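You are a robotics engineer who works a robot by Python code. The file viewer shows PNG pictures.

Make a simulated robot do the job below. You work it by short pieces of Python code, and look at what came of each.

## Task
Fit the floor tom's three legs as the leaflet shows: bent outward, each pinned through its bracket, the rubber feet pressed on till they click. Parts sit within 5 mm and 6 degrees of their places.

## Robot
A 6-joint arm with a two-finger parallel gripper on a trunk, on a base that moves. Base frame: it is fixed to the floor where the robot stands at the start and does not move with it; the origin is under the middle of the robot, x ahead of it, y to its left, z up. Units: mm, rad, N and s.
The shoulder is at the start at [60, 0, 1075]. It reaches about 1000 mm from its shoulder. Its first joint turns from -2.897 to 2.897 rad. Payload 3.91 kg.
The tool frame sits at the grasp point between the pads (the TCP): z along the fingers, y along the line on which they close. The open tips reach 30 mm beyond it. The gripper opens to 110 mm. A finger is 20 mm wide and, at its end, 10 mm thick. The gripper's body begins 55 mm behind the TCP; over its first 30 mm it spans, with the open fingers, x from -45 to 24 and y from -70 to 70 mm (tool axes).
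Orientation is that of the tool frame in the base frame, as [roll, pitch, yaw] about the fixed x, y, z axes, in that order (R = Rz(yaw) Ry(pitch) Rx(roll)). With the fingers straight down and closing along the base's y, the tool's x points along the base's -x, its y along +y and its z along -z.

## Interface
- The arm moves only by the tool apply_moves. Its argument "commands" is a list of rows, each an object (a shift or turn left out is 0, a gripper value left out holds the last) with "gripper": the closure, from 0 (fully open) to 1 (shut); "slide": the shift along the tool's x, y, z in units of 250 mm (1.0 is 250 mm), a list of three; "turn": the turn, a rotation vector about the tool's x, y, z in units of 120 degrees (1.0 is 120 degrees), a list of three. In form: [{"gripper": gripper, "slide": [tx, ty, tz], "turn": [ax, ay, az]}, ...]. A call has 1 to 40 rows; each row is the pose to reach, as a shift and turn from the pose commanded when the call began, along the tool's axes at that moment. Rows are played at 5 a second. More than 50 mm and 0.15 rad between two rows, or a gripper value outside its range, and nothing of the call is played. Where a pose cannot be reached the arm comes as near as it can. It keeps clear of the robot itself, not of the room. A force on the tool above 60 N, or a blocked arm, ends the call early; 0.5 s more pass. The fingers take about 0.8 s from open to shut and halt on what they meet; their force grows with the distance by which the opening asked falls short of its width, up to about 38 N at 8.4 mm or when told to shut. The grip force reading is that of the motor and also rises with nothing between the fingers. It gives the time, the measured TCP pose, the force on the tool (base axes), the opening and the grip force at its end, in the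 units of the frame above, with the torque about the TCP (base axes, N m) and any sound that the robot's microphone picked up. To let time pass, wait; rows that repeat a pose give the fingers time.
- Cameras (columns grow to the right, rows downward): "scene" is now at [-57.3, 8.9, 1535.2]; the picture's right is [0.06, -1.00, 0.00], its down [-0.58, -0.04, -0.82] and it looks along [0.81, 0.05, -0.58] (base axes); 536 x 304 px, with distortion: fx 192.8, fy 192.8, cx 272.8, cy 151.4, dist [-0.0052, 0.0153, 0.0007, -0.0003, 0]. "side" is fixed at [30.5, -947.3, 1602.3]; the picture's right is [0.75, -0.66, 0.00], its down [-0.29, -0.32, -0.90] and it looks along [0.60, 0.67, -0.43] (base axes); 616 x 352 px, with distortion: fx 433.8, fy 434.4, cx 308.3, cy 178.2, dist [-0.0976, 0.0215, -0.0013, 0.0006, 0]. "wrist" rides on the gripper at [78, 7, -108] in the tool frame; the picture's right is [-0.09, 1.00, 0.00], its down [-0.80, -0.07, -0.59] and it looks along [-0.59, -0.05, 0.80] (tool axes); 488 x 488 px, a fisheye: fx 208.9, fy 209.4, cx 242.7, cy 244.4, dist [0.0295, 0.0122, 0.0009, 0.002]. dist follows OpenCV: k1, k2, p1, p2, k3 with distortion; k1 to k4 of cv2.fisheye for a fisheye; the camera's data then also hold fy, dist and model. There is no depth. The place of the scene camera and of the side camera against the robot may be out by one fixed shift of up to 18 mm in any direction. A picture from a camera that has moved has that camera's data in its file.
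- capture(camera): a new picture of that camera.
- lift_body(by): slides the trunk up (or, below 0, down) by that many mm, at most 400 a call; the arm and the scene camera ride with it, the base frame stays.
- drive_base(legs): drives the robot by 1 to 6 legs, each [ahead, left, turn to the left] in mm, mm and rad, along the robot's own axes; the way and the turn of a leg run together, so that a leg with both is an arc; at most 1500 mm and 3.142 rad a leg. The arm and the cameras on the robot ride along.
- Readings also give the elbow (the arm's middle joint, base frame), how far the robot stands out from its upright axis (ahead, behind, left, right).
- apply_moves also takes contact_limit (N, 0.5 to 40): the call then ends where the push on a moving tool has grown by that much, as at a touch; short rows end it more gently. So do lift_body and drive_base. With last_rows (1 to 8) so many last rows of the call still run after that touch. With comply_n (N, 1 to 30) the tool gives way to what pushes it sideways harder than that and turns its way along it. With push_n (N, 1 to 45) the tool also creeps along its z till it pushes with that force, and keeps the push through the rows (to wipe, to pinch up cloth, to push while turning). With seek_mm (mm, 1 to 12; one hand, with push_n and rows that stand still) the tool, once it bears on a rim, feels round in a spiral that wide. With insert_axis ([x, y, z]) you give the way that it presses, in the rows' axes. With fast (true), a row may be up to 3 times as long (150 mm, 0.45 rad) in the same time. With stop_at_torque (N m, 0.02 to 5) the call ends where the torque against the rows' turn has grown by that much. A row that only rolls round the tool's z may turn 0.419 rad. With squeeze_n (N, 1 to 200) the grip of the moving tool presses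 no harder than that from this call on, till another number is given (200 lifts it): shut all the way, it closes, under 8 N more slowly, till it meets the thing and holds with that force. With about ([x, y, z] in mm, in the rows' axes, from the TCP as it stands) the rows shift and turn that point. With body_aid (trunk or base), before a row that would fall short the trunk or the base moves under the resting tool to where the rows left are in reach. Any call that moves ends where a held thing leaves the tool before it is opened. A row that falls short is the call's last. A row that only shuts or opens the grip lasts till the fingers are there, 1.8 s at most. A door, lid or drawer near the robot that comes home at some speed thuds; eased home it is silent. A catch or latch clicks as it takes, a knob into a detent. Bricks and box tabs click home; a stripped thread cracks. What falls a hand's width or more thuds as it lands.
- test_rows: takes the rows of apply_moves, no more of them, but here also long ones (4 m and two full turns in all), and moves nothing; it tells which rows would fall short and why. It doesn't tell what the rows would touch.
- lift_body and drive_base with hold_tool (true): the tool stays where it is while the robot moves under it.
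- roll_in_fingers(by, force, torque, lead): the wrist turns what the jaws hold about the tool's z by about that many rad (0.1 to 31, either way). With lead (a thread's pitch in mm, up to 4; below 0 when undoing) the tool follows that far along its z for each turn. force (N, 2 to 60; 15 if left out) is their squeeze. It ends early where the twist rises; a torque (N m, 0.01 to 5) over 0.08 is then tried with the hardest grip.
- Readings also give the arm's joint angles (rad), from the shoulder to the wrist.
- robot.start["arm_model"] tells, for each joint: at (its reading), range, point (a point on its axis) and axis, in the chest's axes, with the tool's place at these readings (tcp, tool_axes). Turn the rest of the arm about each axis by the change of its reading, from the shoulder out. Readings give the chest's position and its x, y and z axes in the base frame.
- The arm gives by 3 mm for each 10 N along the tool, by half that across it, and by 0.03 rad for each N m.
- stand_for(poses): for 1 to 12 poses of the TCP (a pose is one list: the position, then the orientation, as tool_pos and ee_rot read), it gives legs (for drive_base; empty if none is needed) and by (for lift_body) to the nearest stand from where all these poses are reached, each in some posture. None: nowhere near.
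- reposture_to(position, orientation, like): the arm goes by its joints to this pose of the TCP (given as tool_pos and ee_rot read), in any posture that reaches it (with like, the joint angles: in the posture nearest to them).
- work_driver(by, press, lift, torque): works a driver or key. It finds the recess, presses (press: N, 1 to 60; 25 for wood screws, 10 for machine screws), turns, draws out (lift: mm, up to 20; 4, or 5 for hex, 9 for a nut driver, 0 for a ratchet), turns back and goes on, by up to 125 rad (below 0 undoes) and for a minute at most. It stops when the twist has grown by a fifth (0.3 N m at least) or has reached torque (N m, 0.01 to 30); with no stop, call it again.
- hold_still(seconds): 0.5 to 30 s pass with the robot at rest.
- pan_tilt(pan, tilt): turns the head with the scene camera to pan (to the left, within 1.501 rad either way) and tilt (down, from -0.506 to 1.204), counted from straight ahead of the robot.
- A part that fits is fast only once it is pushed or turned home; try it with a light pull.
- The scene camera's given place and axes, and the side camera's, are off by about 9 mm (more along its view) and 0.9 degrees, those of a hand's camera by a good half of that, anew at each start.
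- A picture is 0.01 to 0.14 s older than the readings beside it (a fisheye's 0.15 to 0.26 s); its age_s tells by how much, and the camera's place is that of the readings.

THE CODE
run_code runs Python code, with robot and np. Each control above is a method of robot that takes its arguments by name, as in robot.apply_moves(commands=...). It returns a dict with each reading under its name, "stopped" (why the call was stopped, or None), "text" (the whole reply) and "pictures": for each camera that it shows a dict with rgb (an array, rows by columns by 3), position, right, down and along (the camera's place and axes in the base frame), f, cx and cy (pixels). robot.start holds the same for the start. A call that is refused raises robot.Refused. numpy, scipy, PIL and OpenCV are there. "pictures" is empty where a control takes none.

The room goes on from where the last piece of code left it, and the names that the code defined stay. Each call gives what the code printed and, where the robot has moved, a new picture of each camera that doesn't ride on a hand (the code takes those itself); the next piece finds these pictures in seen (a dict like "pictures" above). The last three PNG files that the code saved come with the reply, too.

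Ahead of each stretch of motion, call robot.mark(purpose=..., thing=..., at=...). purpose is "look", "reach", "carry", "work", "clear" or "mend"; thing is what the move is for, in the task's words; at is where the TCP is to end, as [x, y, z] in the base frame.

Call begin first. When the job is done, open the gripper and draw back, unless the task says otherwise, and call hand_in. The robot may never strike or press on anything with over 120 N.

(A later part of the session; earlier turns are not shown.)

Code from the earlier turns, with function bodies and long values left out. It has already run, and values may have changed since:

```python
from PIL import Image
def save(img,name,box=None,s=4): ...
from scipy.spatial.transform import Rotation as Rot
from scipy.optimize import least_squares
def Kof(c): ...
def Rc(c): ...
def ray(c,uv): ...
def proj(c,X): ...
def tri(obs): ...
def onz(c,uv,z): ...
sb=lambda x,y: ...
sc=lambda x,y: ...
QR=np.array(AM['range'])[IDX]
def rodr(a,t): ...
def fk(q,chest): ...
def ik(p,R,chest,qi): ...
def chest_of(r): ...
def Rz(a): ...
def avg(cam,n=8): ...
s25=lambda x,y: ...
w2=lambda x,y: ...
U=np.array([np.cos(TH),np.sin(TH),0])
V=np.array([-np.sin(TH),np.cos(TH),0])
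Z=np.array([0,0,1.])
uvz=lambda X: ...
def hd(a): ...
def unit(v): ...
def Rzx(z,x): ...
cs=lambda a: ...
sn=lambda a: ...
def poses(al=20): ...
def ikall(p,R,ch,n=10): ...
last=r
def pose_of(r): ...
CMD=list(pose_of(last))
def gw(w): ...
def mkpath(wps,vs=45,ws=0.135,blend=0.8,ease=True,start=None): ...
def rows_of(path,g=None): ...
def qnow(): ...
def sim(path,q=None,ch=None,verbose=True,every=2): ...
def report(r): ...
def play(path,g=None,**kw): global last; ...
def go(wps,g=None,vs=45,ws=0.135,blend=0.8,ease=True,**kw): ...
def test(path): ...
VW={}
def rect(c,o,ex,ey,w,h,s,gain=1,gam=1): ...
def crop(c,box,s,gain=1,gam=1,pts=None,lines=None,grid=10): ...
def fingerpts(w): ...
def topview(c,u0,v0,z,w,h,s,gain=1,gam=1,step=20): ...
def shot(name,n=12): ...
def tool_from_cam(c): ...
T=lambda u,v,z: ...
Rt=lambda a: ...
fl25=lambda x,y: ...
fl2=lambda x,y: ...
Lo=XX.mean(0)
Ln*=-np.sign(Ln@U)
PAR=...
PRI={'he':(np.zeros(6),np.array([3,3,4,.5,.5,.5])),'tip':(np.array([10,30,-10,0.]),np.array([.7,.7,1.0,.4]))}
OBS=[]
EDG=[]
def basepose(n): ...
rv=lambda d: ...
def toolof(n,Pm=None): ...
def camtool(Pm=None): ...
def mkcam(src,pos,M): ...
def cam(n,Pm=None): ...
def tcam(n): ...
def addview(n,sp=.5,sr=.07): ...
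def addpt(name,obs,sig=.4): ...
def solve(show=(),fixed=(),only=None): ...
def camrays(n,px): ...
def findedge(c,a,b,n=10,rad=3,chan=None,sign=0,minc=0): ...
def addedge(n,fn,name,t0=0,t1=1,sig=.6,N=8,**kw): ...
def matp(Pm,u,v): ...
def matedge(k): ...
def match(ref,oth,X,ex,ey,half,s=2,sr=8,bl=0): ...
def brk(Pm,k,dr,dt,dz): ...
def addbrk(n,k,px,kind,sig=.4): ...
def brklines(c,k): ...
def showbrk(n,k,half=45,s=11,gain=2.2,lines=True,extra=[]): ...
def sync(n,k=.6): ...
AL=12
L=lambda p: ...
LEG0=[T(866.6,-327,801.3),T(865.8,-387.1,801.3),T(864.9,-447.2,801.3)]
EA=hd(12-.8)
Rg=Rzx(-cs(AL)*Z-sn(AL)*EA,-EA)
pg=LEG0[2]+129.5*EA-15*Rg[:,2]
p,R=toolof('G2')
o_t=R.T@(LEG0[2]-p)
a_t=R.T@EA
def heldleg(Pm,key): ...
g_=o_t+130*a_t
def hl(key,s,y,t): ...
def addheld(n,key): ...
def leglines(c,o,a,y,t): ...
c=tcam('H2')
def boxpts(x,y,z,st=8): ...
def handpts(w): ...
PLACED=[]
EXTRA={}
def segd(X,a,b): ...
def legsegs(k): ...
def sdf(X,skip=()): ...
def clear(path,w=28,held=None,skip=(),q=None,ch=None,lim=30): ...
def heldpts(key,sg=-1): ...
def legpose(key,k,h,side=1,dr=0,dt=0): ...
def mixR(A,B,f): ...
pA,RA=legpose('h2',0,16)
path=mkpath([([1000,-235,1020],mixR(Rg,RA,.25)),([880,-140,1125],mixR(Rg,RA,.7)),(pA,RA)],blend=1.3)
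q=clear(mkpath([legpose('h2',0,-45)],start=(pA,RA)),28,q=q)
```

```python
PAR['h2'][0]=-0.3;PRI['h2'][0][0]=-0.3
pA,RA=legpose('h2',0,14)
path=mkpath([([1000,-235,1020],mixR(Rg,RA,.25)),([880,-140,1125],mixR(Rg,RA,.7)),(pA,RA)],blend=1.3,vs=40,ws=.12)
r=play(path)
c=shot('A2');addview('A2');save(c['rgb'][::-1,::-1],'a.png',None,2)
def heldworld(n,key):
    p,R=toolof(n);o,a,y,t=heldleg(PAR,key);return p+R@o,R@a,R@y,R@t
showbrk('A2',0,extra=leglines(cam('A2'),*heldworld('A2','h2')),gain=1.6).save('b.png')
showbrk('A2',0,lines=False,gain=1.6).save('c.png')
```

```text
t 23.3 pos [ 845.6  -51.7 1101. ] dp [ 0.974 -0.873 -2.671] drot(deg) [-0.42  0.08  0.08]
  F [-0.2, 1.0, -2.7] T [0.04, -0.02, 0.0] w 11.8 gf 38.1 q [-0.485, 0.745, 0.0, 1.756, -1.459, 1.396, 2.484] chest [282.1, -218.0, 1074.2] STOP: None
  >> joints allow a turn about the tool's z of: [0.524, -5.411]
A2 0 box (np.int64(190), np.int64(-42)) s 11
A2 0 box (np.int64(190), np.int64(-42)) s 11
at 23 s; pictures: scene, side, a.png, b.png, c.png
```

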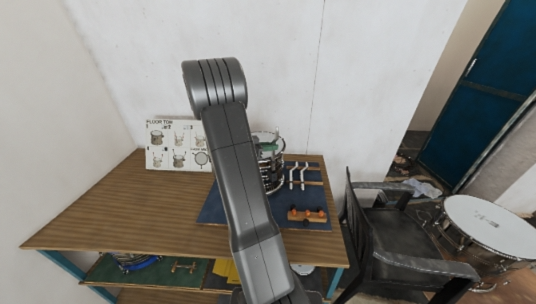

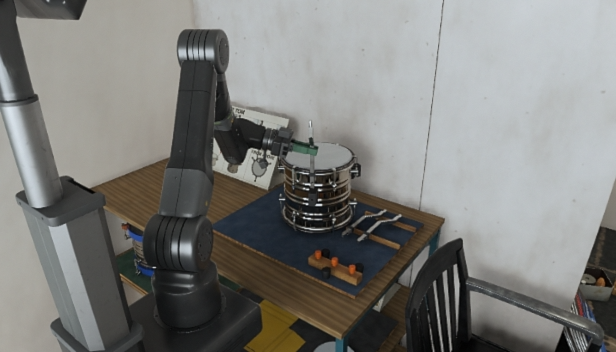

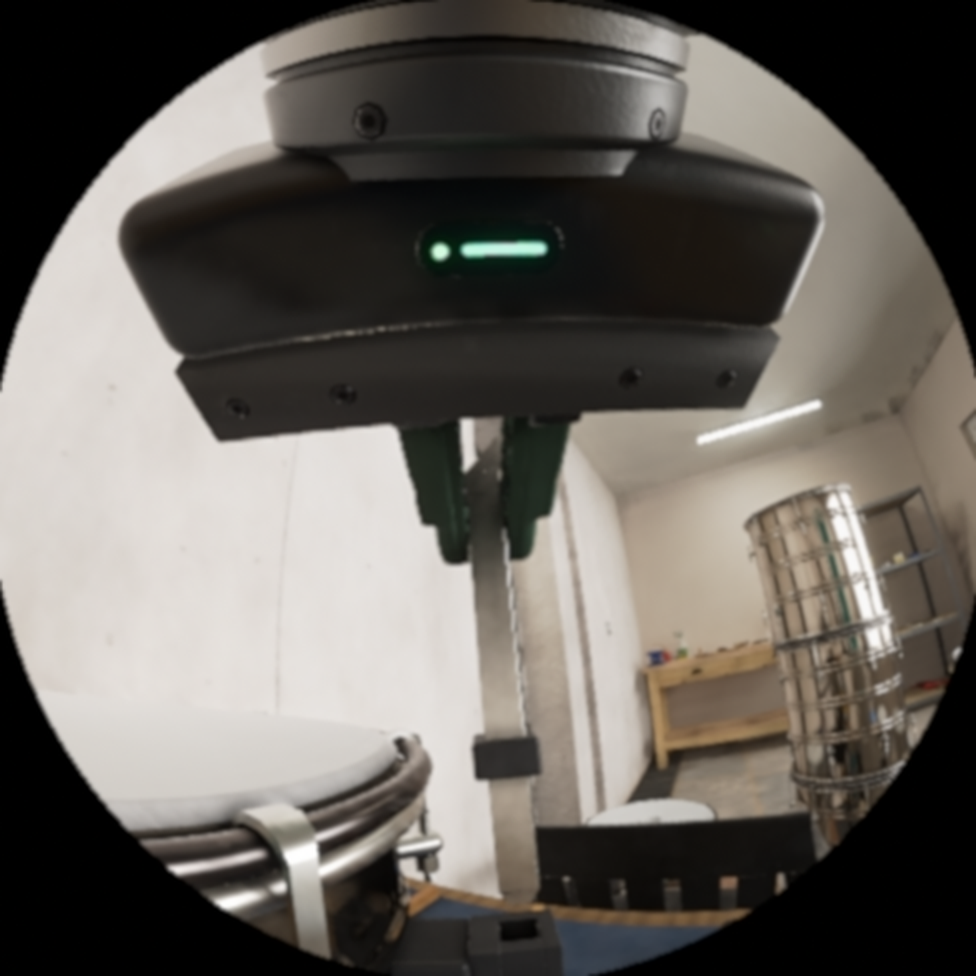

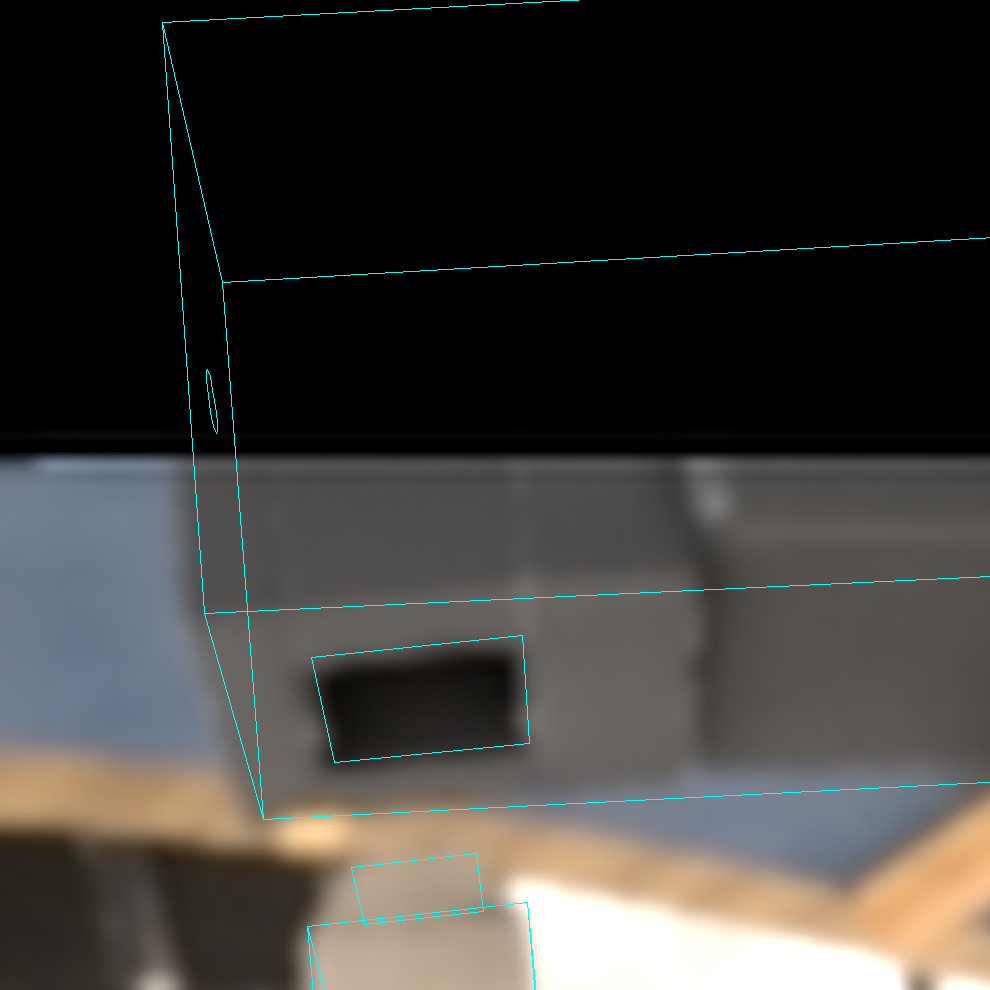

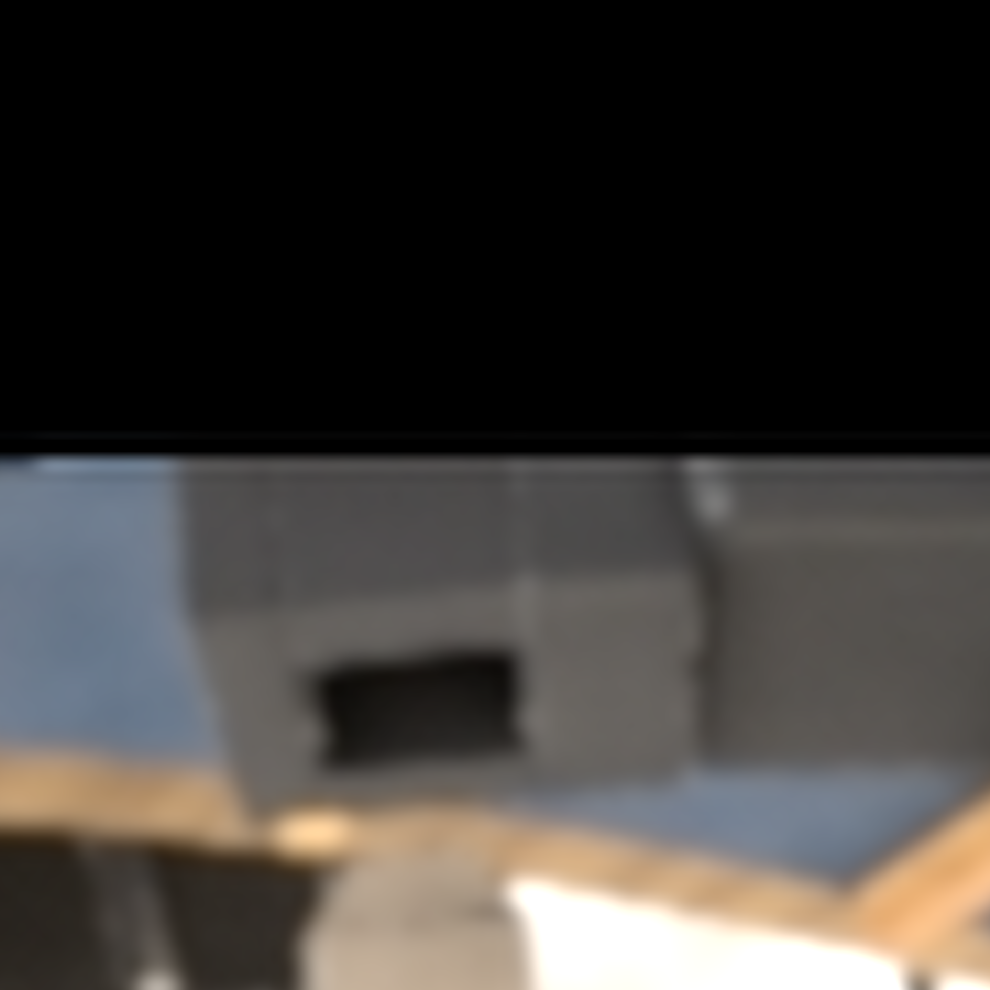

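```python
addbrk('A2',0,np.array([(308,664),(522,644),(526,752),(322,770)])/11+[190,-42],'hole');addbrk('A2',0,np.array([(188,615),(250,820)])/11+[190,-42],'corner',.6)
solve(show=['he','drum','brk','v_A2'],fixed=['legz'])
def rel(k,X):
    a=PAR['drum'][2]+120*k;d=X-brk(PAR,k,0,0,0);return np.array([d@hd(a),d@hd(a+90),d[2]])
o,a,y,t=heldworld('A2','h2');print(rel(0,o),a)
CMD[0],CMD[1]=toolof('A2')
pe,Re=legpose('h2',0,-44.5)
robot.mark(purpose='carry',thing='first leg into the near bracket',at=L(pe))
r=play([legpose('h2',0,h) for h in(7,3,-1,-5,-10,-15,-20,-25,-30,-35,-39,-42,-44)],contact_limit=8)
c=shot('A3');addview('A3');o,a,y,t=heldworld('A3','h2');print(rel(0,o),a)
save(c['rgb'][::-1,::-1],'a.png',None,2)
showbrk('A3',0,extra=leglines(cam('A3'),*heldworld('A3','h2')),gain=1.6).save('b.png')
```

```text
rms 0.5269132360988461 341 outliers [('C1', 'mat5', np.float64(-0.08), np.float64(1.29)), ('C1', 'mat3', np.float64(0.45), np.float64(1.49))]
he [-1.82  0.58 -1.28 -0.06  0.06 -0.02] +- [0.29 0.68 0.53 0.15 0.1  0.07]
drum [ 968.71   38.96 -139.06  152.82  957.22] +- [0.57 0.45 0.13 0.4  0.73]
brk [11.72 11.1  11.55 44.42 24.14] +- [0.17 0.24 0.27 0.68 0.96]
v_A2 [ 0.09  0.02 -0.09 -0.   -0.    0.01] +- [0.43 0.47 0.46 0.07 0.07 0.07]
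[ 0.92   1.221 12.426] [0.002 0.007 1.   ]
t 26.2 pos [ 844.8  -50.8 1045.7] dp [ 0.555  0.013 -0.081] drot(deg) [-0.02 -0.37 -0.06]
  F [1.7, -1.4, -2.4] T [-0.13, -0.15, -0.02] w 11.8 gf 38.7 q [-0.483, 0.853, 0.0, 1.773, -1.485, 1.382, 2.621] chest [282.3, -218.1, 1074.2] STOP: None
  >> joints allow a turn about the tool's z of: [0.349, -5.585]
[ -0.695   0.572 -43.44 ] [-0.006 -0.001  1.   ]
A3 0 box (np.int64(194), np.int64(33)) s 11
at 26 s; pictures: scene, side, a.png, b.png
```

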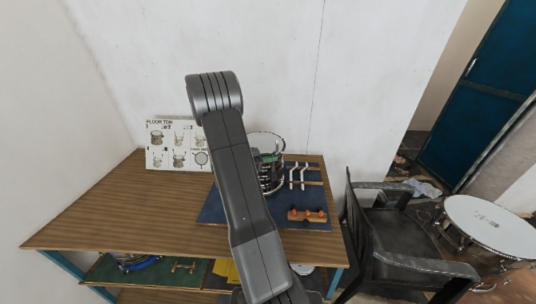

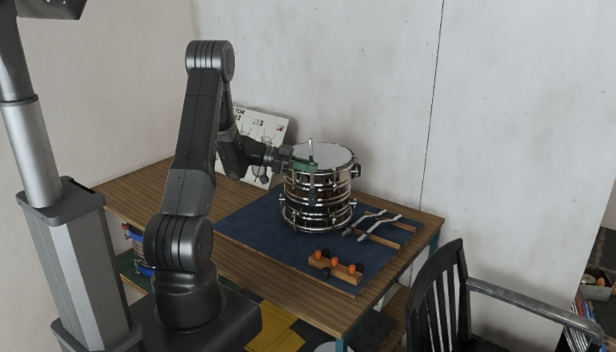

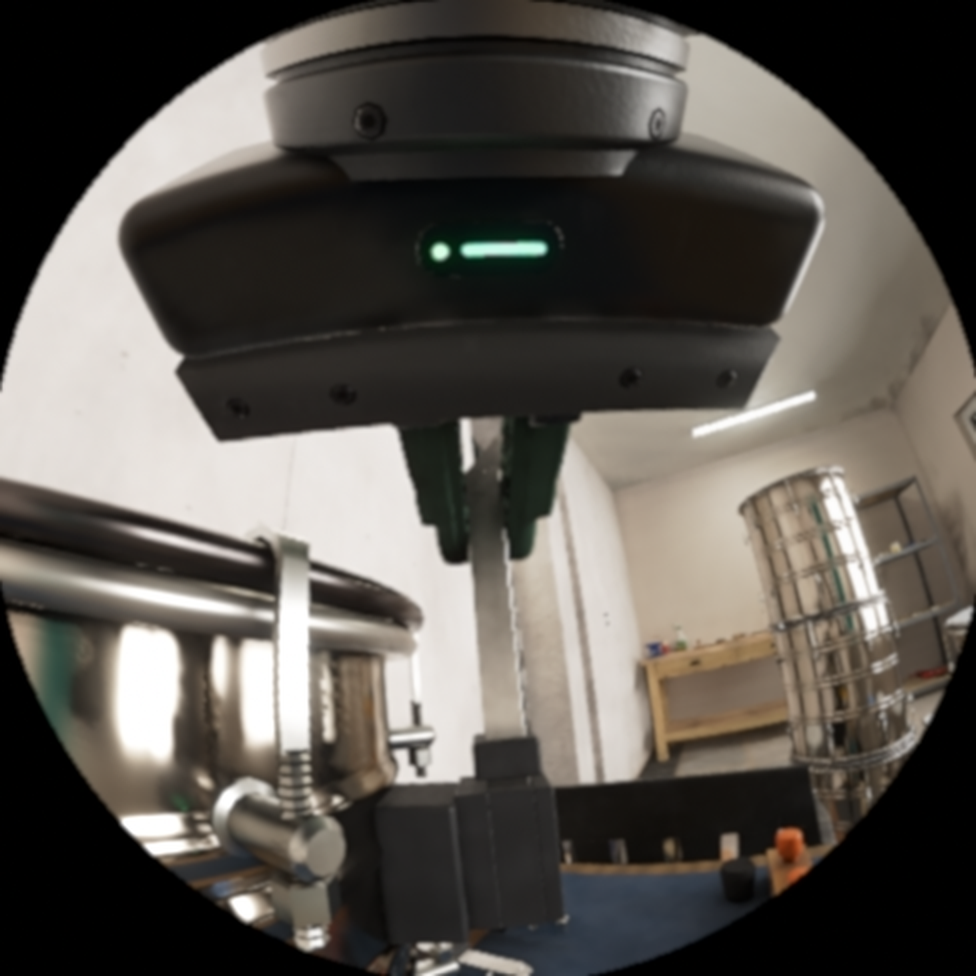

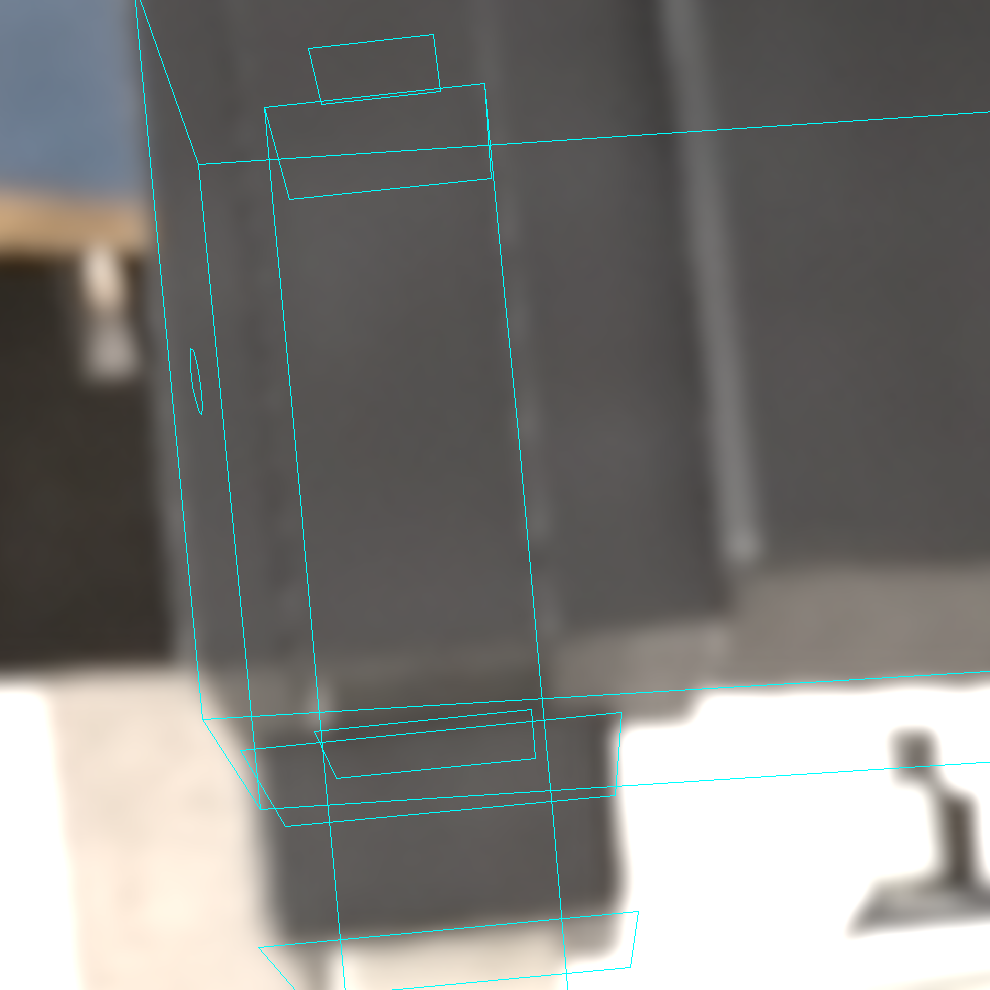

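```python
r=play([legpose('h2',0,h,dt=.3) for h in(-45.5,-46.5,-47.5,-48.3,-49,-49.5)],contact_limit=3)
c=shot('A4');addview('A4');o,a,y,t=heldworld('A4','h2');print(rel(0,o),a)
showbrk('A4',0,half=55,s=9,extra=leglines(cam('A4'),*heldworld('A4','h2')),gain=1.6).save('b.png')
showbrk('A4',0,half=55,s=9,lines=False,gain=2).save('c.png')
save(avg('side')['rgb'],'a.png',(240,120,370,240),8)
```

```text
t 27.3 pos [ 844.1  -51.1 1045.2] dp [-0.342 -0.06   4.919] drot(deg) [-0.19 -0.35  0.06]
  F [1.3, -0.4, -1.8] T [-0.09, 0.01, -0.01] w 11.8 gf 38.4 q [-0.483, 0.859, 0.0, 1.77, -1.487, 1.384, 2.621] chest [282.1, -218.0, 1074.2] STOP: stopped in row 3: the force on the tool changed by as much as was asked; the commanded pose now lies on the row's line, as far along as the tool got
  >> joints allow a turn about the tool's z of: [0.349, -5.585]
  >> stopped in row 3: the force on the tool changed by as much as was asked; the commanded pose now lies on the row's line, as far along as the tool got
[ -0.822   0.925 -44.936] [-0.007  0.004  1.   ]
A4 0 box (np.int64(184), np.int64(25)) s 9
A4 0 box (np.int64(184), np.int64(25)) s 9
at 27 s; pictures: scene, side, b.png, c.png, a.png
```

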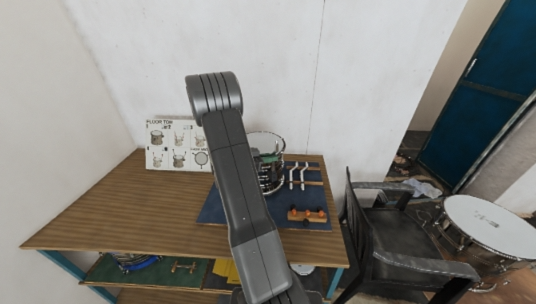

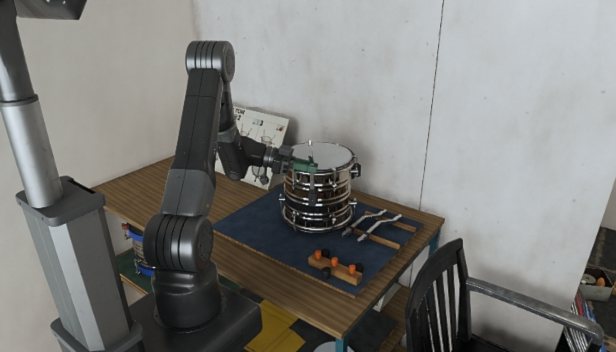

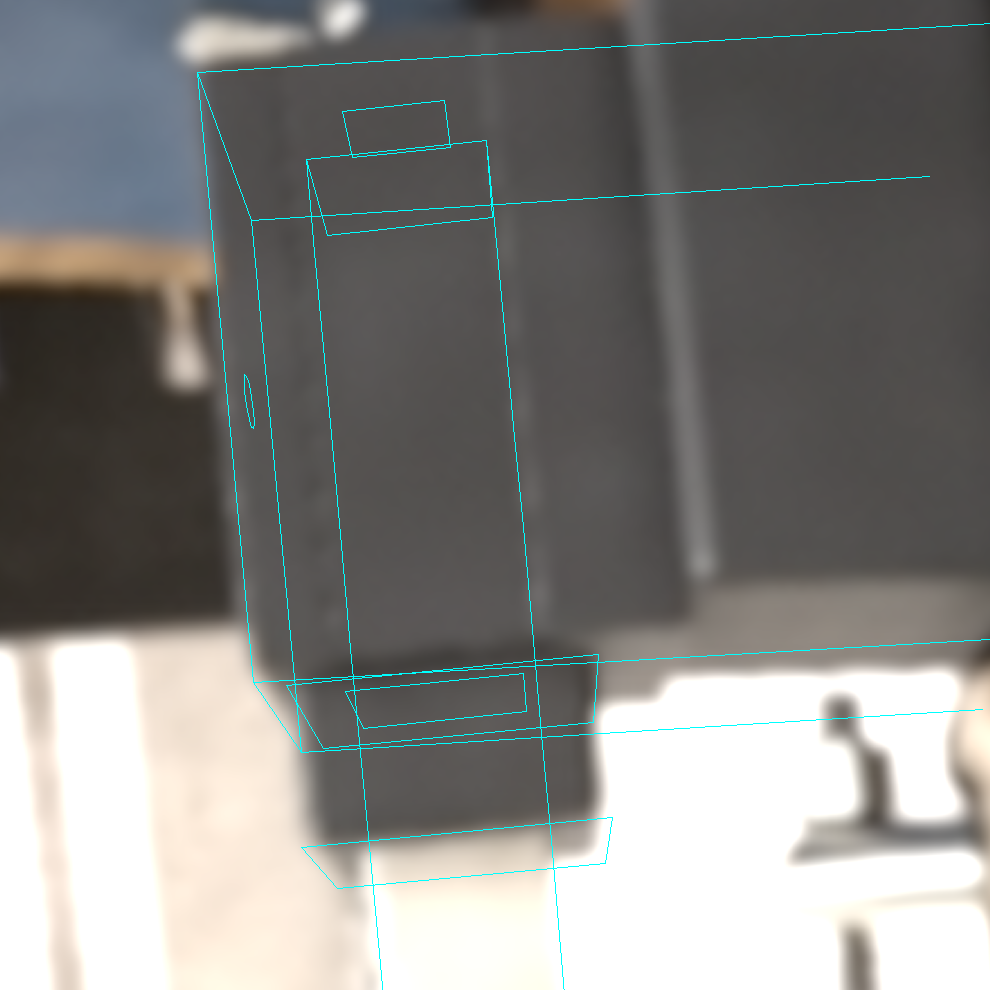

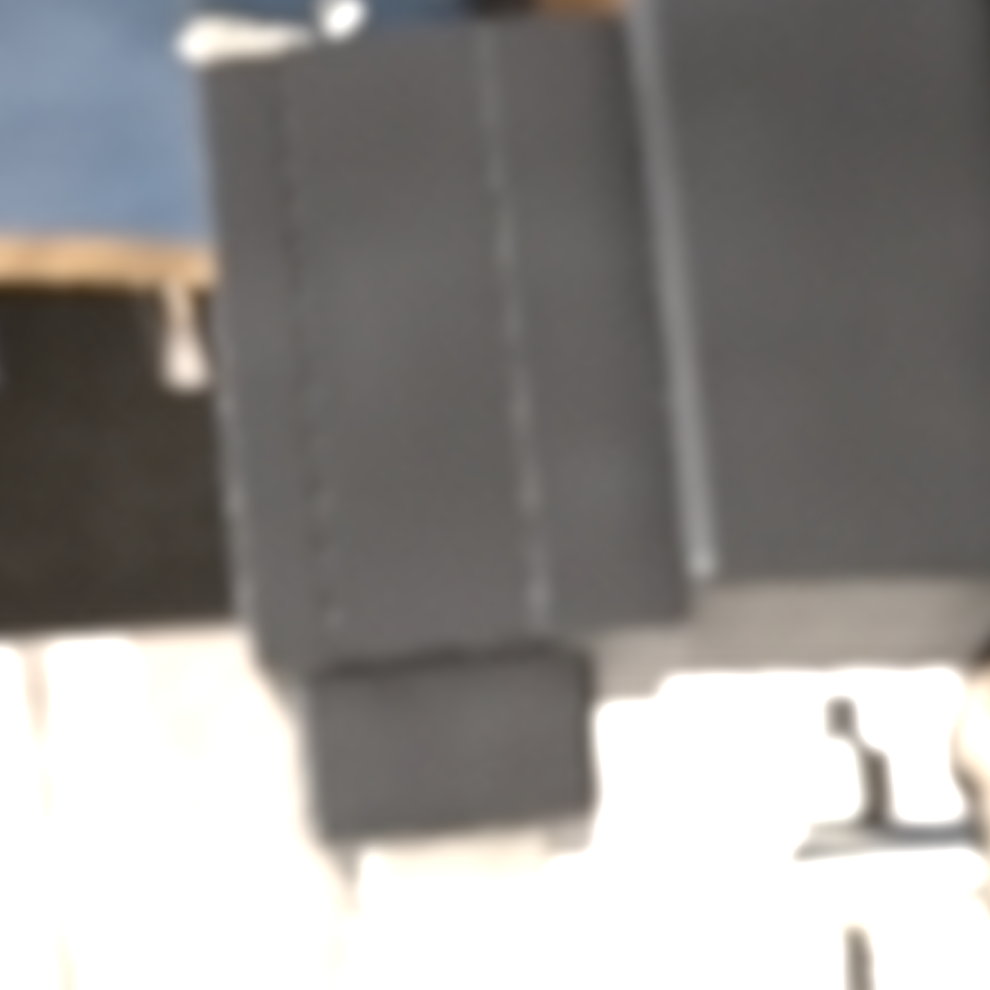

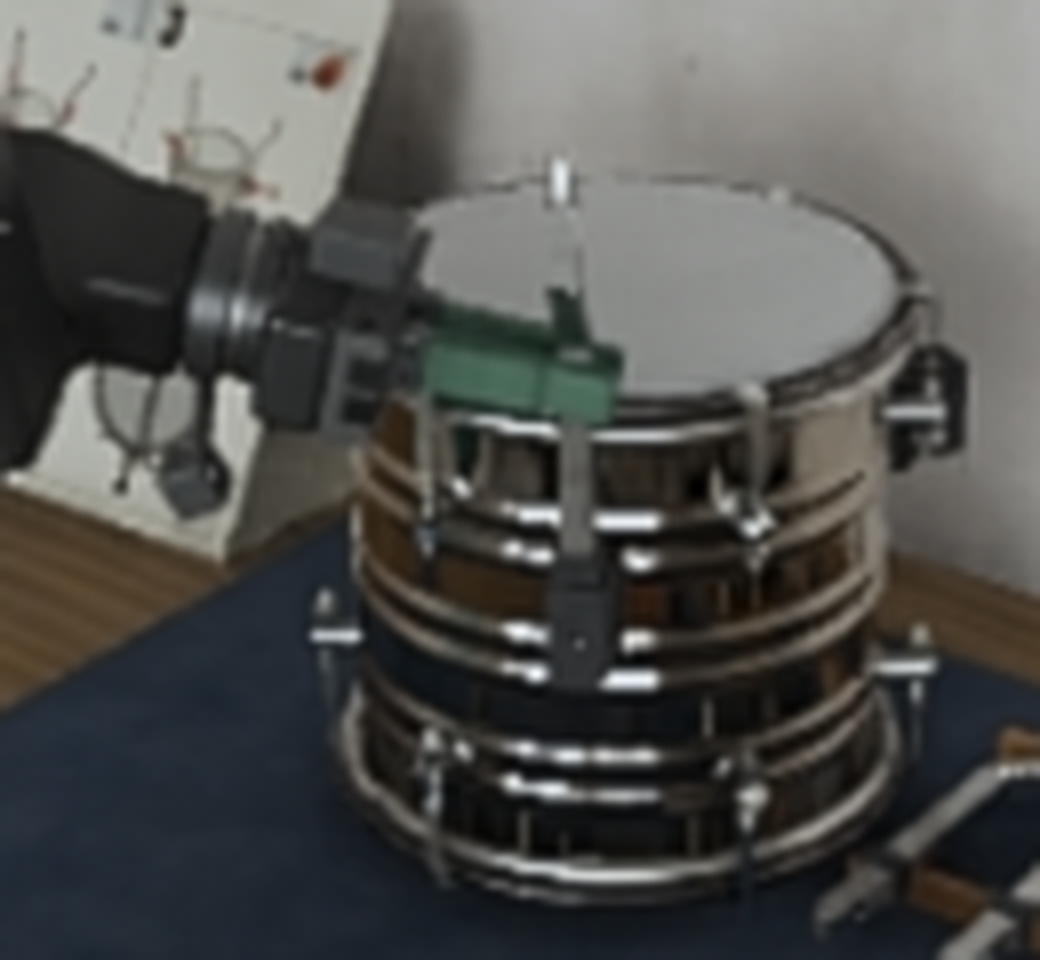

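```python
PAR['h2b']=np.array([-3*cs(20),13-3*sn(20),20,0,0]);PRI['h2b']=(PAR['h2b'].copy(),np.array([1,1,.25,.15,.1]))
CMD[0],CMD[1]=legpose('h2',0,-45,dt=.3)
pR,RR=legpose('h2b',0,-45.3,side=-1);print(pR,RR)
aA=PAR['drum'][2]
def around(heading,pitch,back,z,dr=0):
    R=Rzx(cs(pitch)*hd(heading)-sn(pitch)*Z,-Z);p=brk(PAR,0,dr,0,0)-back*hd(heading);p[2]=z;return p,R
p0,R0_=CMD
wps=[(p0-45*R0_[:,2],R0_),around(-10,40,65,1060,8),around(41,62,65,1060,18),around(92,42,65,1060,8),(pR-55*RR[:,2],RR),(pR-38*RR[:,2],RR)]
PLACED[:]=[0]
path=mkpath(wps,blend=1.0,vs=25,ws=.14);q=clear(path,28,lim=40);test(path)
sim(path,every=3)
q=clear(mkpath([(pR,RR),(pR+70*Z,RR)],start=wps[-1]),28,q=q,skip=['leg0'])
PLACED[:]=[]
pC,RC=legpose('h2b',2,14,side=-1)
def orbit(key,k0,ang,h,side,dr):
    p,R=legpose(key,k0,h,side,dr);c0=np.r_[PAR['drum'][:2],0];M=Rz(np.radians(ang));return c0+M@(p-c0),M@R
wC=[orbit('h2b',0,0,75,-1,5)]+[orbit('h2b',0,a,85,-1,10) for a in(-30,-60,-90)]+[orbit('h2b',0,-120,70,-1,4),(pC,RC)]
pth=mkpath(wC,start=legpose('h2b',0,10,-1));q2=clear(pth,12,heldpts('h2b',1),q=q);sim(pth,q=q)
```

```text
[ 861.279  -70.413 1043.363] [[ 0.224 -0.755 -0.616]
 [-0.258 -0.655  0.71 ]
 [-0.94   0.    -0.342]]
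rows 30 ikerr 1.3 maxstep 0.41 qend [ 0.34  1.1   1.01 -2.37 -2.01  0.69] min|q5| 0.03 margin [2.29 0.96 0.51 0.41 0.   0.39]
   {('body', 'drum'): (10.5, 0), ('body', 'lug'): (33.2, 0), ('cam', 'drum'): (38.0, 0), ('fing', 'drum'): (8.7, 0), ('fing', 'leg0'): (5.8, 0), ('body', 'leg0'): (23.9, 16)}
every row is in reach
0 [ 838.  -44. 1047.] [-0.51  0.85  1.77 -1.46  1.39  2.61] 0.0
3 [ 808.  -27. 1055.] [-0.56  0.73  1.89 -1.48  1.25  2.56] 0.0
6 [ 792.  -45. 1058.] [-0.42  0.53  2.08 -1.72  0.82  2.47] 0.0
9 [ 785.  -66. 1060.] [-0.16  0.38  2.14 -2.03  0.33  2.31] 0.0
12 [ 788.  -92. 1060.] [ 0.09  0.35  2.09 -2.17 -0.13  1.95] 0.0
15 [ 794. -114. 1060.] [ 0.28  0.39  1.94 -2.38 -0.55  1.73] 0.0
18 [ 817. -123. 1060.] [ 0.38  0.51  1.83 -2.25 -0.86  1.25] 0.0
21 [ 842. -129. 1060.] [ 0.44  0.67  1.63 -2.28 -1.19  0.95] 0.0
24 [ 867. -123. 1061.] [ 0.43  0.86  1.35 -2.34 -1.57  0.81] 0.0
27 [ 886. -109. 1060.] [ 0.37  1.06  1.05 -2.37 -1.94  0.73] 0.0
29 [ 885.  -97. 1056.] [ 0.34  1.1   1.01 -2.37 -2.01  0.69] 1.3
rows 4 ikerr 1.9 maxstep 0.05 qend [ 0.3   0.97  1.09 -2.33 -2.01  0.75] min|q5| 1.96 margin [2.54 0.98 1.02 0.49 0.   2.25]
   {('body', 'drum'): (27.1, 0), ('fing', 'drum'): (11.2, 0)}
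rows 20 ikerr 2.9 maxstep 1.23 qend [-0.52  0.74  1.25  1.53 -0.51 -1.32] min|q5| 0.09 margin [2.34 1.1  0.79 0.54 0.   1.45]
   {('held', 'drum'): (12.9, 19), ('held', 'brk0'): (23.8, 0), ('held', 'brk2'): (10.3, 19)}
0 [ 860.  -71. 1117.] [ 0.3   0.96  1.1  -2.32 -2.01  0.75] 1.6
1 [ 856.  -68. 1146.] [ 0.3   0.91  1.12 -2.29 -2.01  0.8 ] 2.9
2 [ 847.  -58. 1163.] [ 0.3   0.85  1.18 -2.23 -1.95  0.84] 0.0
4 [ 825.  -24. 1171.] [ 0.27  0.71  1.44 -2.08 -1.69  0.89] 0.0
6 [ 812.   15. 1174.] [ 0.19  0.59  1.66 -1.88 -1.4   0.91] 0.0
8 [ 811.   57. 1174.] [ 0.05  0.5   1.8  -1.61 -1.08  0.91] 0.0
10 [ 821.   97. 1174.] [-0.16  0.46  1.87 -1.24 -0.74  0.82] 0.0
12 [ 842.  134. 1174.] [-0.39  0.46  1.79 -0.64 -0.4   0.51] 0.0
14 [ 871.  162. 1170.] [-0.46  0.49  1.46  1.16 -0.09 -1.13] 0.0
16 [ 907.  181. 1161.] [-0.48  0.6   1.31  1.67 -0.34 -1.55] 0.0
18 [ 926.  187. 1120.] [-0.52  0.71  1.25  1.59 -0.5  -1.4 ] 0.0
19 [ 928.  187. 1103.] [-0.52  0.74  1.25  1.53 -0.51 -1.32] 0.0
at 27 s; pictures: scene, side
```

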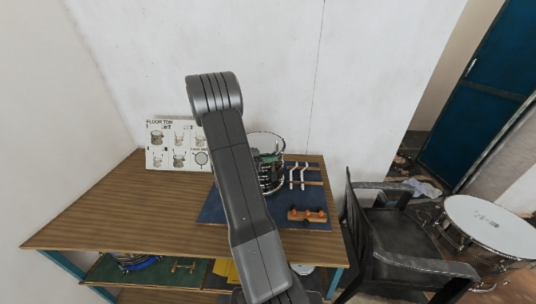

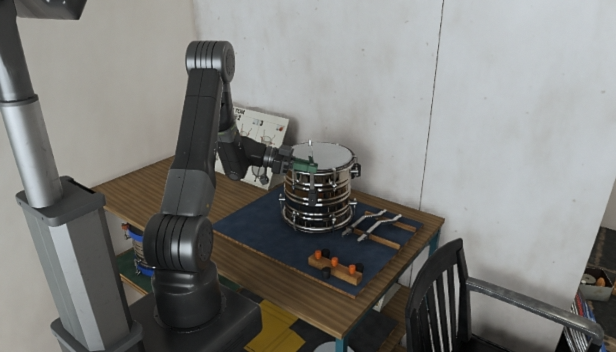

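```python
al2=33
PAR['h2b']=np.array([-5*cs(al2),10-5*sn(al2),al2,0,0]);PRI['h2b']=(PAR['h2b'].copy(),np.array([1,1,.25,.15,.1]))
pR,RR=legpose('h2b',0,-45.3,side=-1);print(pR)
def around(heading,pitch,back,z,dr=0):
    R=Rzx(cs(pitch)*hd(heading)-sn(pitch)*Z,-Z-hd(heading));p=brk(PAR,0,dr,0,0)-back*hd(heading);p[2]=z;return p,R
wps=[(p0-48*R0_[:,2],R0_),around(-10,52,75,1062,14),around(41,80,80,1062,26),around(92,58,75,1066,14),(pR-55*RR[:,2],RR),(pR-40*RR[:,2],RR)]
PLACED[:]=[0]
path=mkpath(wps,blend=1.0,vs=25,ws=.14);q=clear(path,30,lim=40);test(path)
sim(path,every=3)
q=clear(mkpath([(pR,RR),(pR+55*Z,RR)],start=wps[-1],blend=0),28,q=q,skip=['leg0'])
clear([(pR,RR)],30,q=q)
PLACED[:]=[]
pC,RC=legpose('h2b',2,14,side=-1)
def tilt(P_,d): return P_[0],P_[1]@rodr([0,1,0],np.radians(d))
wC=[orbit('h2b',0,0,70,-1,5)]+[tilt(orbit('h2b',0,a,75,-1,10),t) for a,t in((-30,6),(-60,14),(-90,12))]+[orbit('h2b',0,-120,60,-1,4),(pC,RC)]
pth=mkpath(wC,start=legpose('h2b',0,10,-1));q2=clear(pth,12,heldpts('h2b',1),q=q);sim(pth,q=q)
```

```text
[ 858.77   -67.52  1042.363]
rows 31 ikerr 0.0 maxstep 0.44 qend [ 0.17  0.97  0.85  0.79  1.95 -2.19] min|q5| 0.41 margin [2.28 1.09 0.58 1.39 0.06 0.39]
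   {('body', 'drum'): (10.7, 0), ('body', 'lug'): (33.4, 0), ('cam', 'drum'): (38.1, 0), ('fing', 'drum'): (8.8, 0), ('fing', 'leg0'): (6.5, 0), ('body', 'leg0'): (23.6, 18)}
every row is in reach
0 [ 838.  -44. 1047.] [-0.51  0.85  1.77 -1.46  1.39  2.61] 0.0
3 [ 805.  -25. 1056.] [-0.58  0.73  1.87 -1.42  1.25  2.53] 0.0
6 [ 786.  -42. 1059.] [-0.48  0.52  2.03 -1.47  0.83  2.3 ] 0.0
9 [ 771.  -62. 1062.] [-0.35  0.37  2.07 -1.17  0.45  1.7 ] 0.0
12 [ 771.  -91. 1062.] [-0.26  0.33  1.92 -0.32  0.49  0.47] 0.0
15 [ 774. -121. 1062.] [-0.11  0.37  1.75  0.06  0.79 -0.33] 0.0
18 [ 795. -135. 1063.] [ 0.02  0.43  1.62  0.29  0.93 -0.94] 0.0
21 [ 826. -141. 1065.] [ 0.14  0.53  1.46  0.51  1.11 -1.51] 0.0
24 [ 854. -136. 1067.] [ 0.21  0.68  1.25  0.64  1.4  -1.9 ] 0.0
27 [ 876. -115. 1070.] [ 0.2   0.86  0.99  0.73  1.77 -2.09] 0.0
30 [ 881.  -93. 1064.] [ 0.17  0.97  0.85  0.79  1.95 -2.19] 0.0
rows 4 ikerr 0.0 maxstep 0.06 qend [ 0.13  0.88  0.92  0.81  1.93 -2.14] min|q5| 1.87 margin [2.71 1.1  0.86 2.05 0.07 0.79]
   {('fing', 'drum'): (3.1, 1)}
rows 1 ikerr 0.0 maxstep 0.08 qend [ 0.13  0.95  0.96  0.79  1.86 -2.22] min|q5| 1.86 margin [2.74 1.11 0.92 2.08 0.15 0.78]
   {('body', 'leg0'): (22.0, 0), ('fing', 'drum'): (-4.4, 0), ('fing', 'leg0'): (7.0, 0)}
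rows 20 ikerr 0.0 maxstep 0.53 qend [-0.49  0.76  1.46 -1.6   0.43  1.9 ] min|q5| 0.3 margin [2.34 1.2  0.88 1.26 0.05 0.89]
   {('held', 'drum'): (12.4, 16), ('held', 'brk0'): (23.4, 0), ('held', 'lug'): (26.5, 14), ('held', 'brk2'): (10.3, 19)}
0 [ 857.  -68. 1115.] [ 0.13  0.86  0.91  0.82  1.95 -2.11] 0.0
2 [ 844.  -53. 1157.] [ 0.12  0.74  0.98  0.86  1.88 -1.98] 0.0
4 [ 823.  -19. 1161.] [ 0.07  0.6   1.17  0.89  1.6  -1.84] 0.0
6 [ 811.   20. 1163.] [-0.02  0.49  1.31  0.89  1.3  -1.64] 0.0
8 [ 812.   61. 1163.] [-0.16  0.43  1.38  0.79  1.01 -1.33] 0.0
10 [ 823.  100. 1163.] [-0.31  0.41  1.41  0.61  0.74 -0.93] 0.0
12 [ 844.  137. 1163.] [-0.44  0.46  1.42  0.28  0.51 -0.39] 0.0
14 [ 873.  164. 1159.] [-0.53  0.53  1.46 -0.35  0.34  0.42] 0.0
16 [ 908.  181. 1151.] [-0.51  0.63  1.48 -1.17  0.34  1.37] 0.0
18 [ 929.  188. 1118.] [-0.5   0.73  1.45 -1.51  0.42  1.8 ] 0.0
19 [ 931.  187. 1102.] [-0.49  0.76  1.46 -1.6   0.43  1.9 ] 0.0
at 27 s; pictures: scene, side
```

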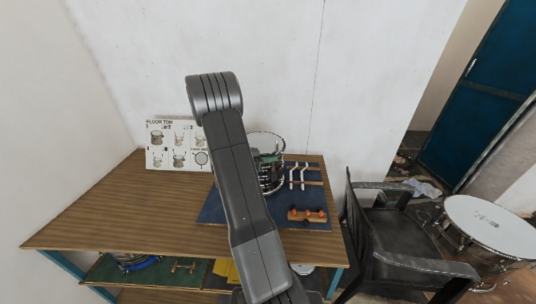

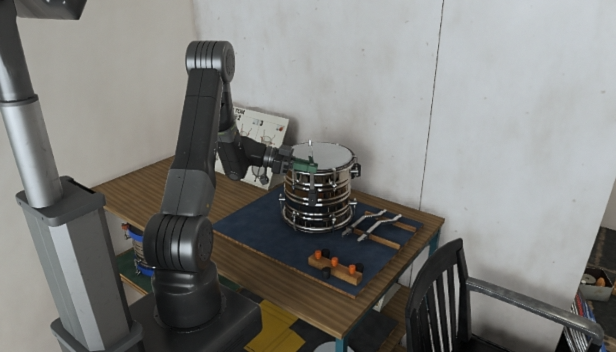

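```python
PAR['h2b']=np.array([-3.5*cs(al2),15-3.5*sn(al2),al2,0,0]);PRI['h2b']=(PAR['h2b'].copy(),np.array([1,1,.25,.15,.1]))
pR,RR=legpose('h2b',0,-45.3,side=-1)
wps=[(p0-48*R0_[:,2],R0_),around(-10,54,75,1062,14),around(41,82,80,1062,26),around(92,58,75,1066,14),(pR-50*RR[:,2],RR),(pR-34*RR[:,2],RR)]
path=[(p0,R0_)]+mkpath(wps,blend=1.0,vs=25,ws=.14)
PLACED[:]=[0];q=clear(path,25,lim=30);test(path)
robot.mark(purpose='reach',thing='first leg, from its other side',at=L(pR))
r=play(path,g=gw(25))
c=shot('A5');addview('A5');save(c['rgb'][::-1,::-1],'a.png',None,2)
def seated(k,side=1,h=-45):
    ang=PAR['drum'][2]+120*k;t=side*hd(ang+90);return brk(PAR,k,0,0,h),Z,np.cross(Z,t),t
def fingerlines(n,w=None):
    w=w or VW[n]['w'];p,R=toolof(n);return [proj(cam(n),np.array([[10,sg*w/2,-20],[10,sg*w/2,30],[-10,sg*w/2,30]])@R.T+p) for sg in(-1,1)]
crop(cam('A5'),(170,60,320,270),6,gain=1.3,lines=brklines(cam('A5'),0)+leglines(cam('A5'),*seated(0,-1))+fingerlines('A5')).save('b.png')
```

```text
rows 32 ikerr 0.0 maxstep 0.41 qend [ 0.17  0.97  0.86  0.79  1.95 -2.18] min|q5| 0.44 margin [2.28 1.09 0.59 1.39 0.06 0.39]
   {('body', 'drum'): (6.2, 0), ('body', 'lug'): (29.1, 0), ('fing', 'drum'): (6.7, 0), ('fing', 'leg0'): (4.3, 1), ('body', 'leg0'): (22.0, 19)}
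every row is in reach
t 35.2 pos [ 881.   -91.7 1064.6] dp [ 0.797  0.527 -0.504] drot(deg) [ 0.2  -0.3   0.09]
  F [-0.7, 0.5, -0.5] T [-0.01, -0.02, -0.01] w 25.4 gf 0.0 q [0.168, 0.967, 0.0, 0.853, 0.787, 1.944, -2.189] chest [282.0, -218.4, 1074.6] STOP: None
  >> joints allow a turn about the tool's z of: [5.061, -0.698]
at 35 s; pictures: scene, side, a.png, b.png
```

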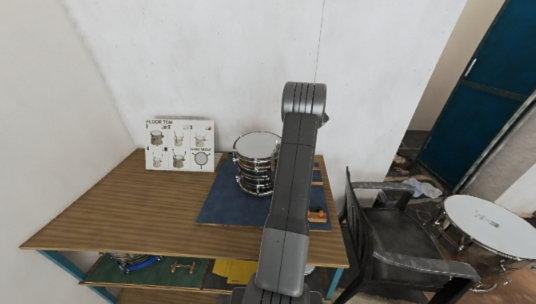

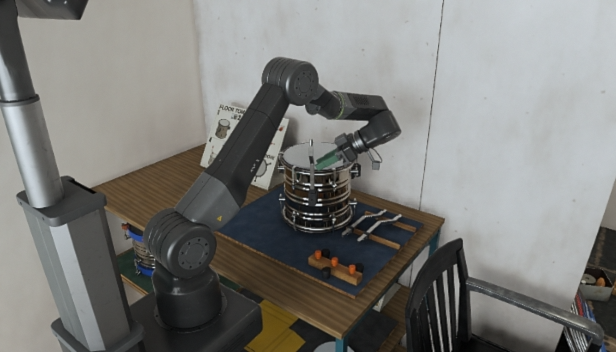

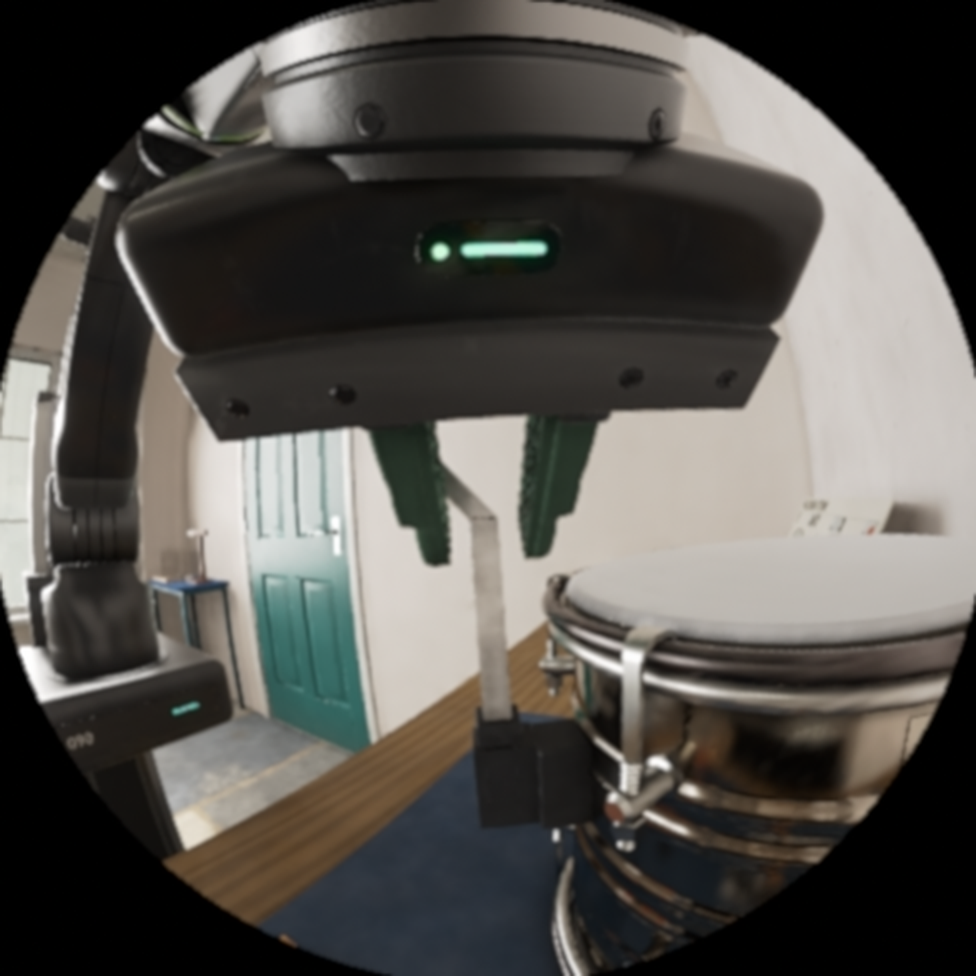

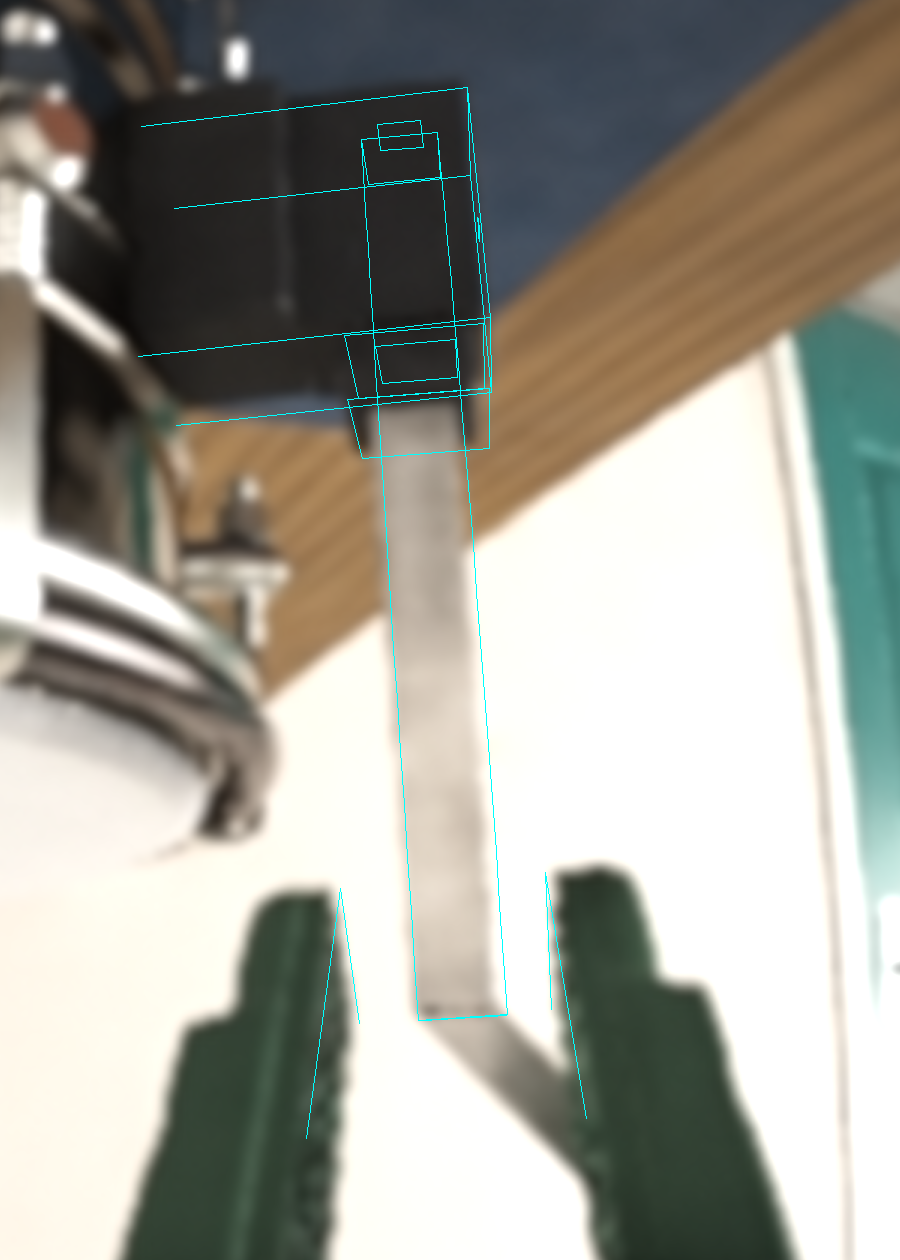

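```python
addbrk('A4',0,np.array([(196,66)])/9+[184,25],'corner',.6);addbrk('A5',0,np.array([(465,84)])/6+[170,60],'corner',.6)
def topedge(k,sg): return lambda Pm:(brk(Pm,k,-15,sg*Pm['brk'][2],0),brk(Pm,k,10,sg*Pm['brk'][2],0))
EDG.append(('A4',topedge(0,-1),camrays('A4',np.array([(600,632),(680,622)])/9+[184,25]),.5,'A4top'))
EDG.append(('A3',topedge(0,-1),camrays('A3',np.array([(350,660),(570,638),(710,622)])/11+[194,33]),.5,'A3top'))
solve(show=['he','drum','brk','v_A5','v_A4','v_A3','v_A2'],fixed=['legz'])
sync('A5',.7)
pR,RR=legpose('h2b',0,-45.3,side=-1,dr=-.5)
r=go([(pR,RR)],vs=15,contact_limit=5)
if not r['stopped']:
    r=play([(pR,RR)],g=1.0)
    c=shot('A6');addview('A6')
    crop(cam('A6'),(170,50,320,270),5,gain=1.3,lines=brklines(cam('A6'),0)+leglines(cam('A6'),*seated(0,-1))).save('b.png')
    print(rel(0,heldworld('A6','h2b')[0]),heldworld('A6','h2b')[1])
```

```text
rms 0.5337718009314473 373 outliers [('C1', 'mat5', np.float64(-0.1), np.float64(1.29)), ('C1', 'mat3', np.float64(0.47), np.float64(1.49))]
he [-1.74  0.71 -0.95  0.03  0.03 -0.01] +- [0.28 0.64 0.46 0.14 0.1  0.07]
drum [ 969.02   38.85 -139.07  152.73  956.3 ] +- [0.45 0.43 0.13 0.4  0.65]
brk [11.75 11.19 11.63 44.   24.11] +- [0.17 0.22 0.27 0.43 0.96]
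v_A2 [ 0.02  0.37 -0.69  0.01  0.    0.01] +- [0.4  0.48 0.53 0.07 0.07 0.07]
v_A3 [ 0.12 -0.14  1.17 -0.   -0.01 -0.  ] +- [0.51 0.51 0.45 0.07 0.07 0.07]
v_A4 [ 0.1   0.1   0.08  0.01 -0.01 -0.  ] +- [0.41 0.46 0.38 0.07 0.07 0.07]
v_A5 [-0.04 -0.03  0.   -0.    0.    0.  ] +- [0.45 0.44 0.47 0.07 0.07 0.07]
sync [ 0.4  0.9 -0. ] [ 0.18 -0.3   0.06]
t 37.0 pos [ 862.2  -69.5 1046.9] dp [-0.058  0.885  1.233] drot(deg) [0.02 0.25 0.01]
  F [-0.5, -0.2, 0.0] T [-0.01, 0.02, 0.0] w 25.4 gf 0.0 q [0.133, 0.955, 0.0, 0.939, 0.789, 1.876, -2.211] chest [282.0, -218.4, 1074.6] STOP: None
  >> joints allow a turn about the tool's z of: [5.061, -0.698]
t 37.8 pos [ 862.1  -69.4 1046.7] dp [-0.158  0.985  1.033] drot(deg) [0.21 0.12 0.06]
  F [-0.9, 0.2, 0.5] T [0.07, -0.01, 0.01] w 11.5 gf 38.3 q [0.133, 0.953, 0.0, 0.941, 0.789, 1.873, -2.215] chest [281.9, -218.4, 1074.5] STOP: None
  >> mean force: [0.04, 0.21, -0.02]
  >> joints allow a turn about the tool's z of: [5.061, -0.698]
[ -0.499  -0.639 -44.137] [ 0.001 -0.002  1.   ]
at 38 s; pictures: scene, side, b.png
```

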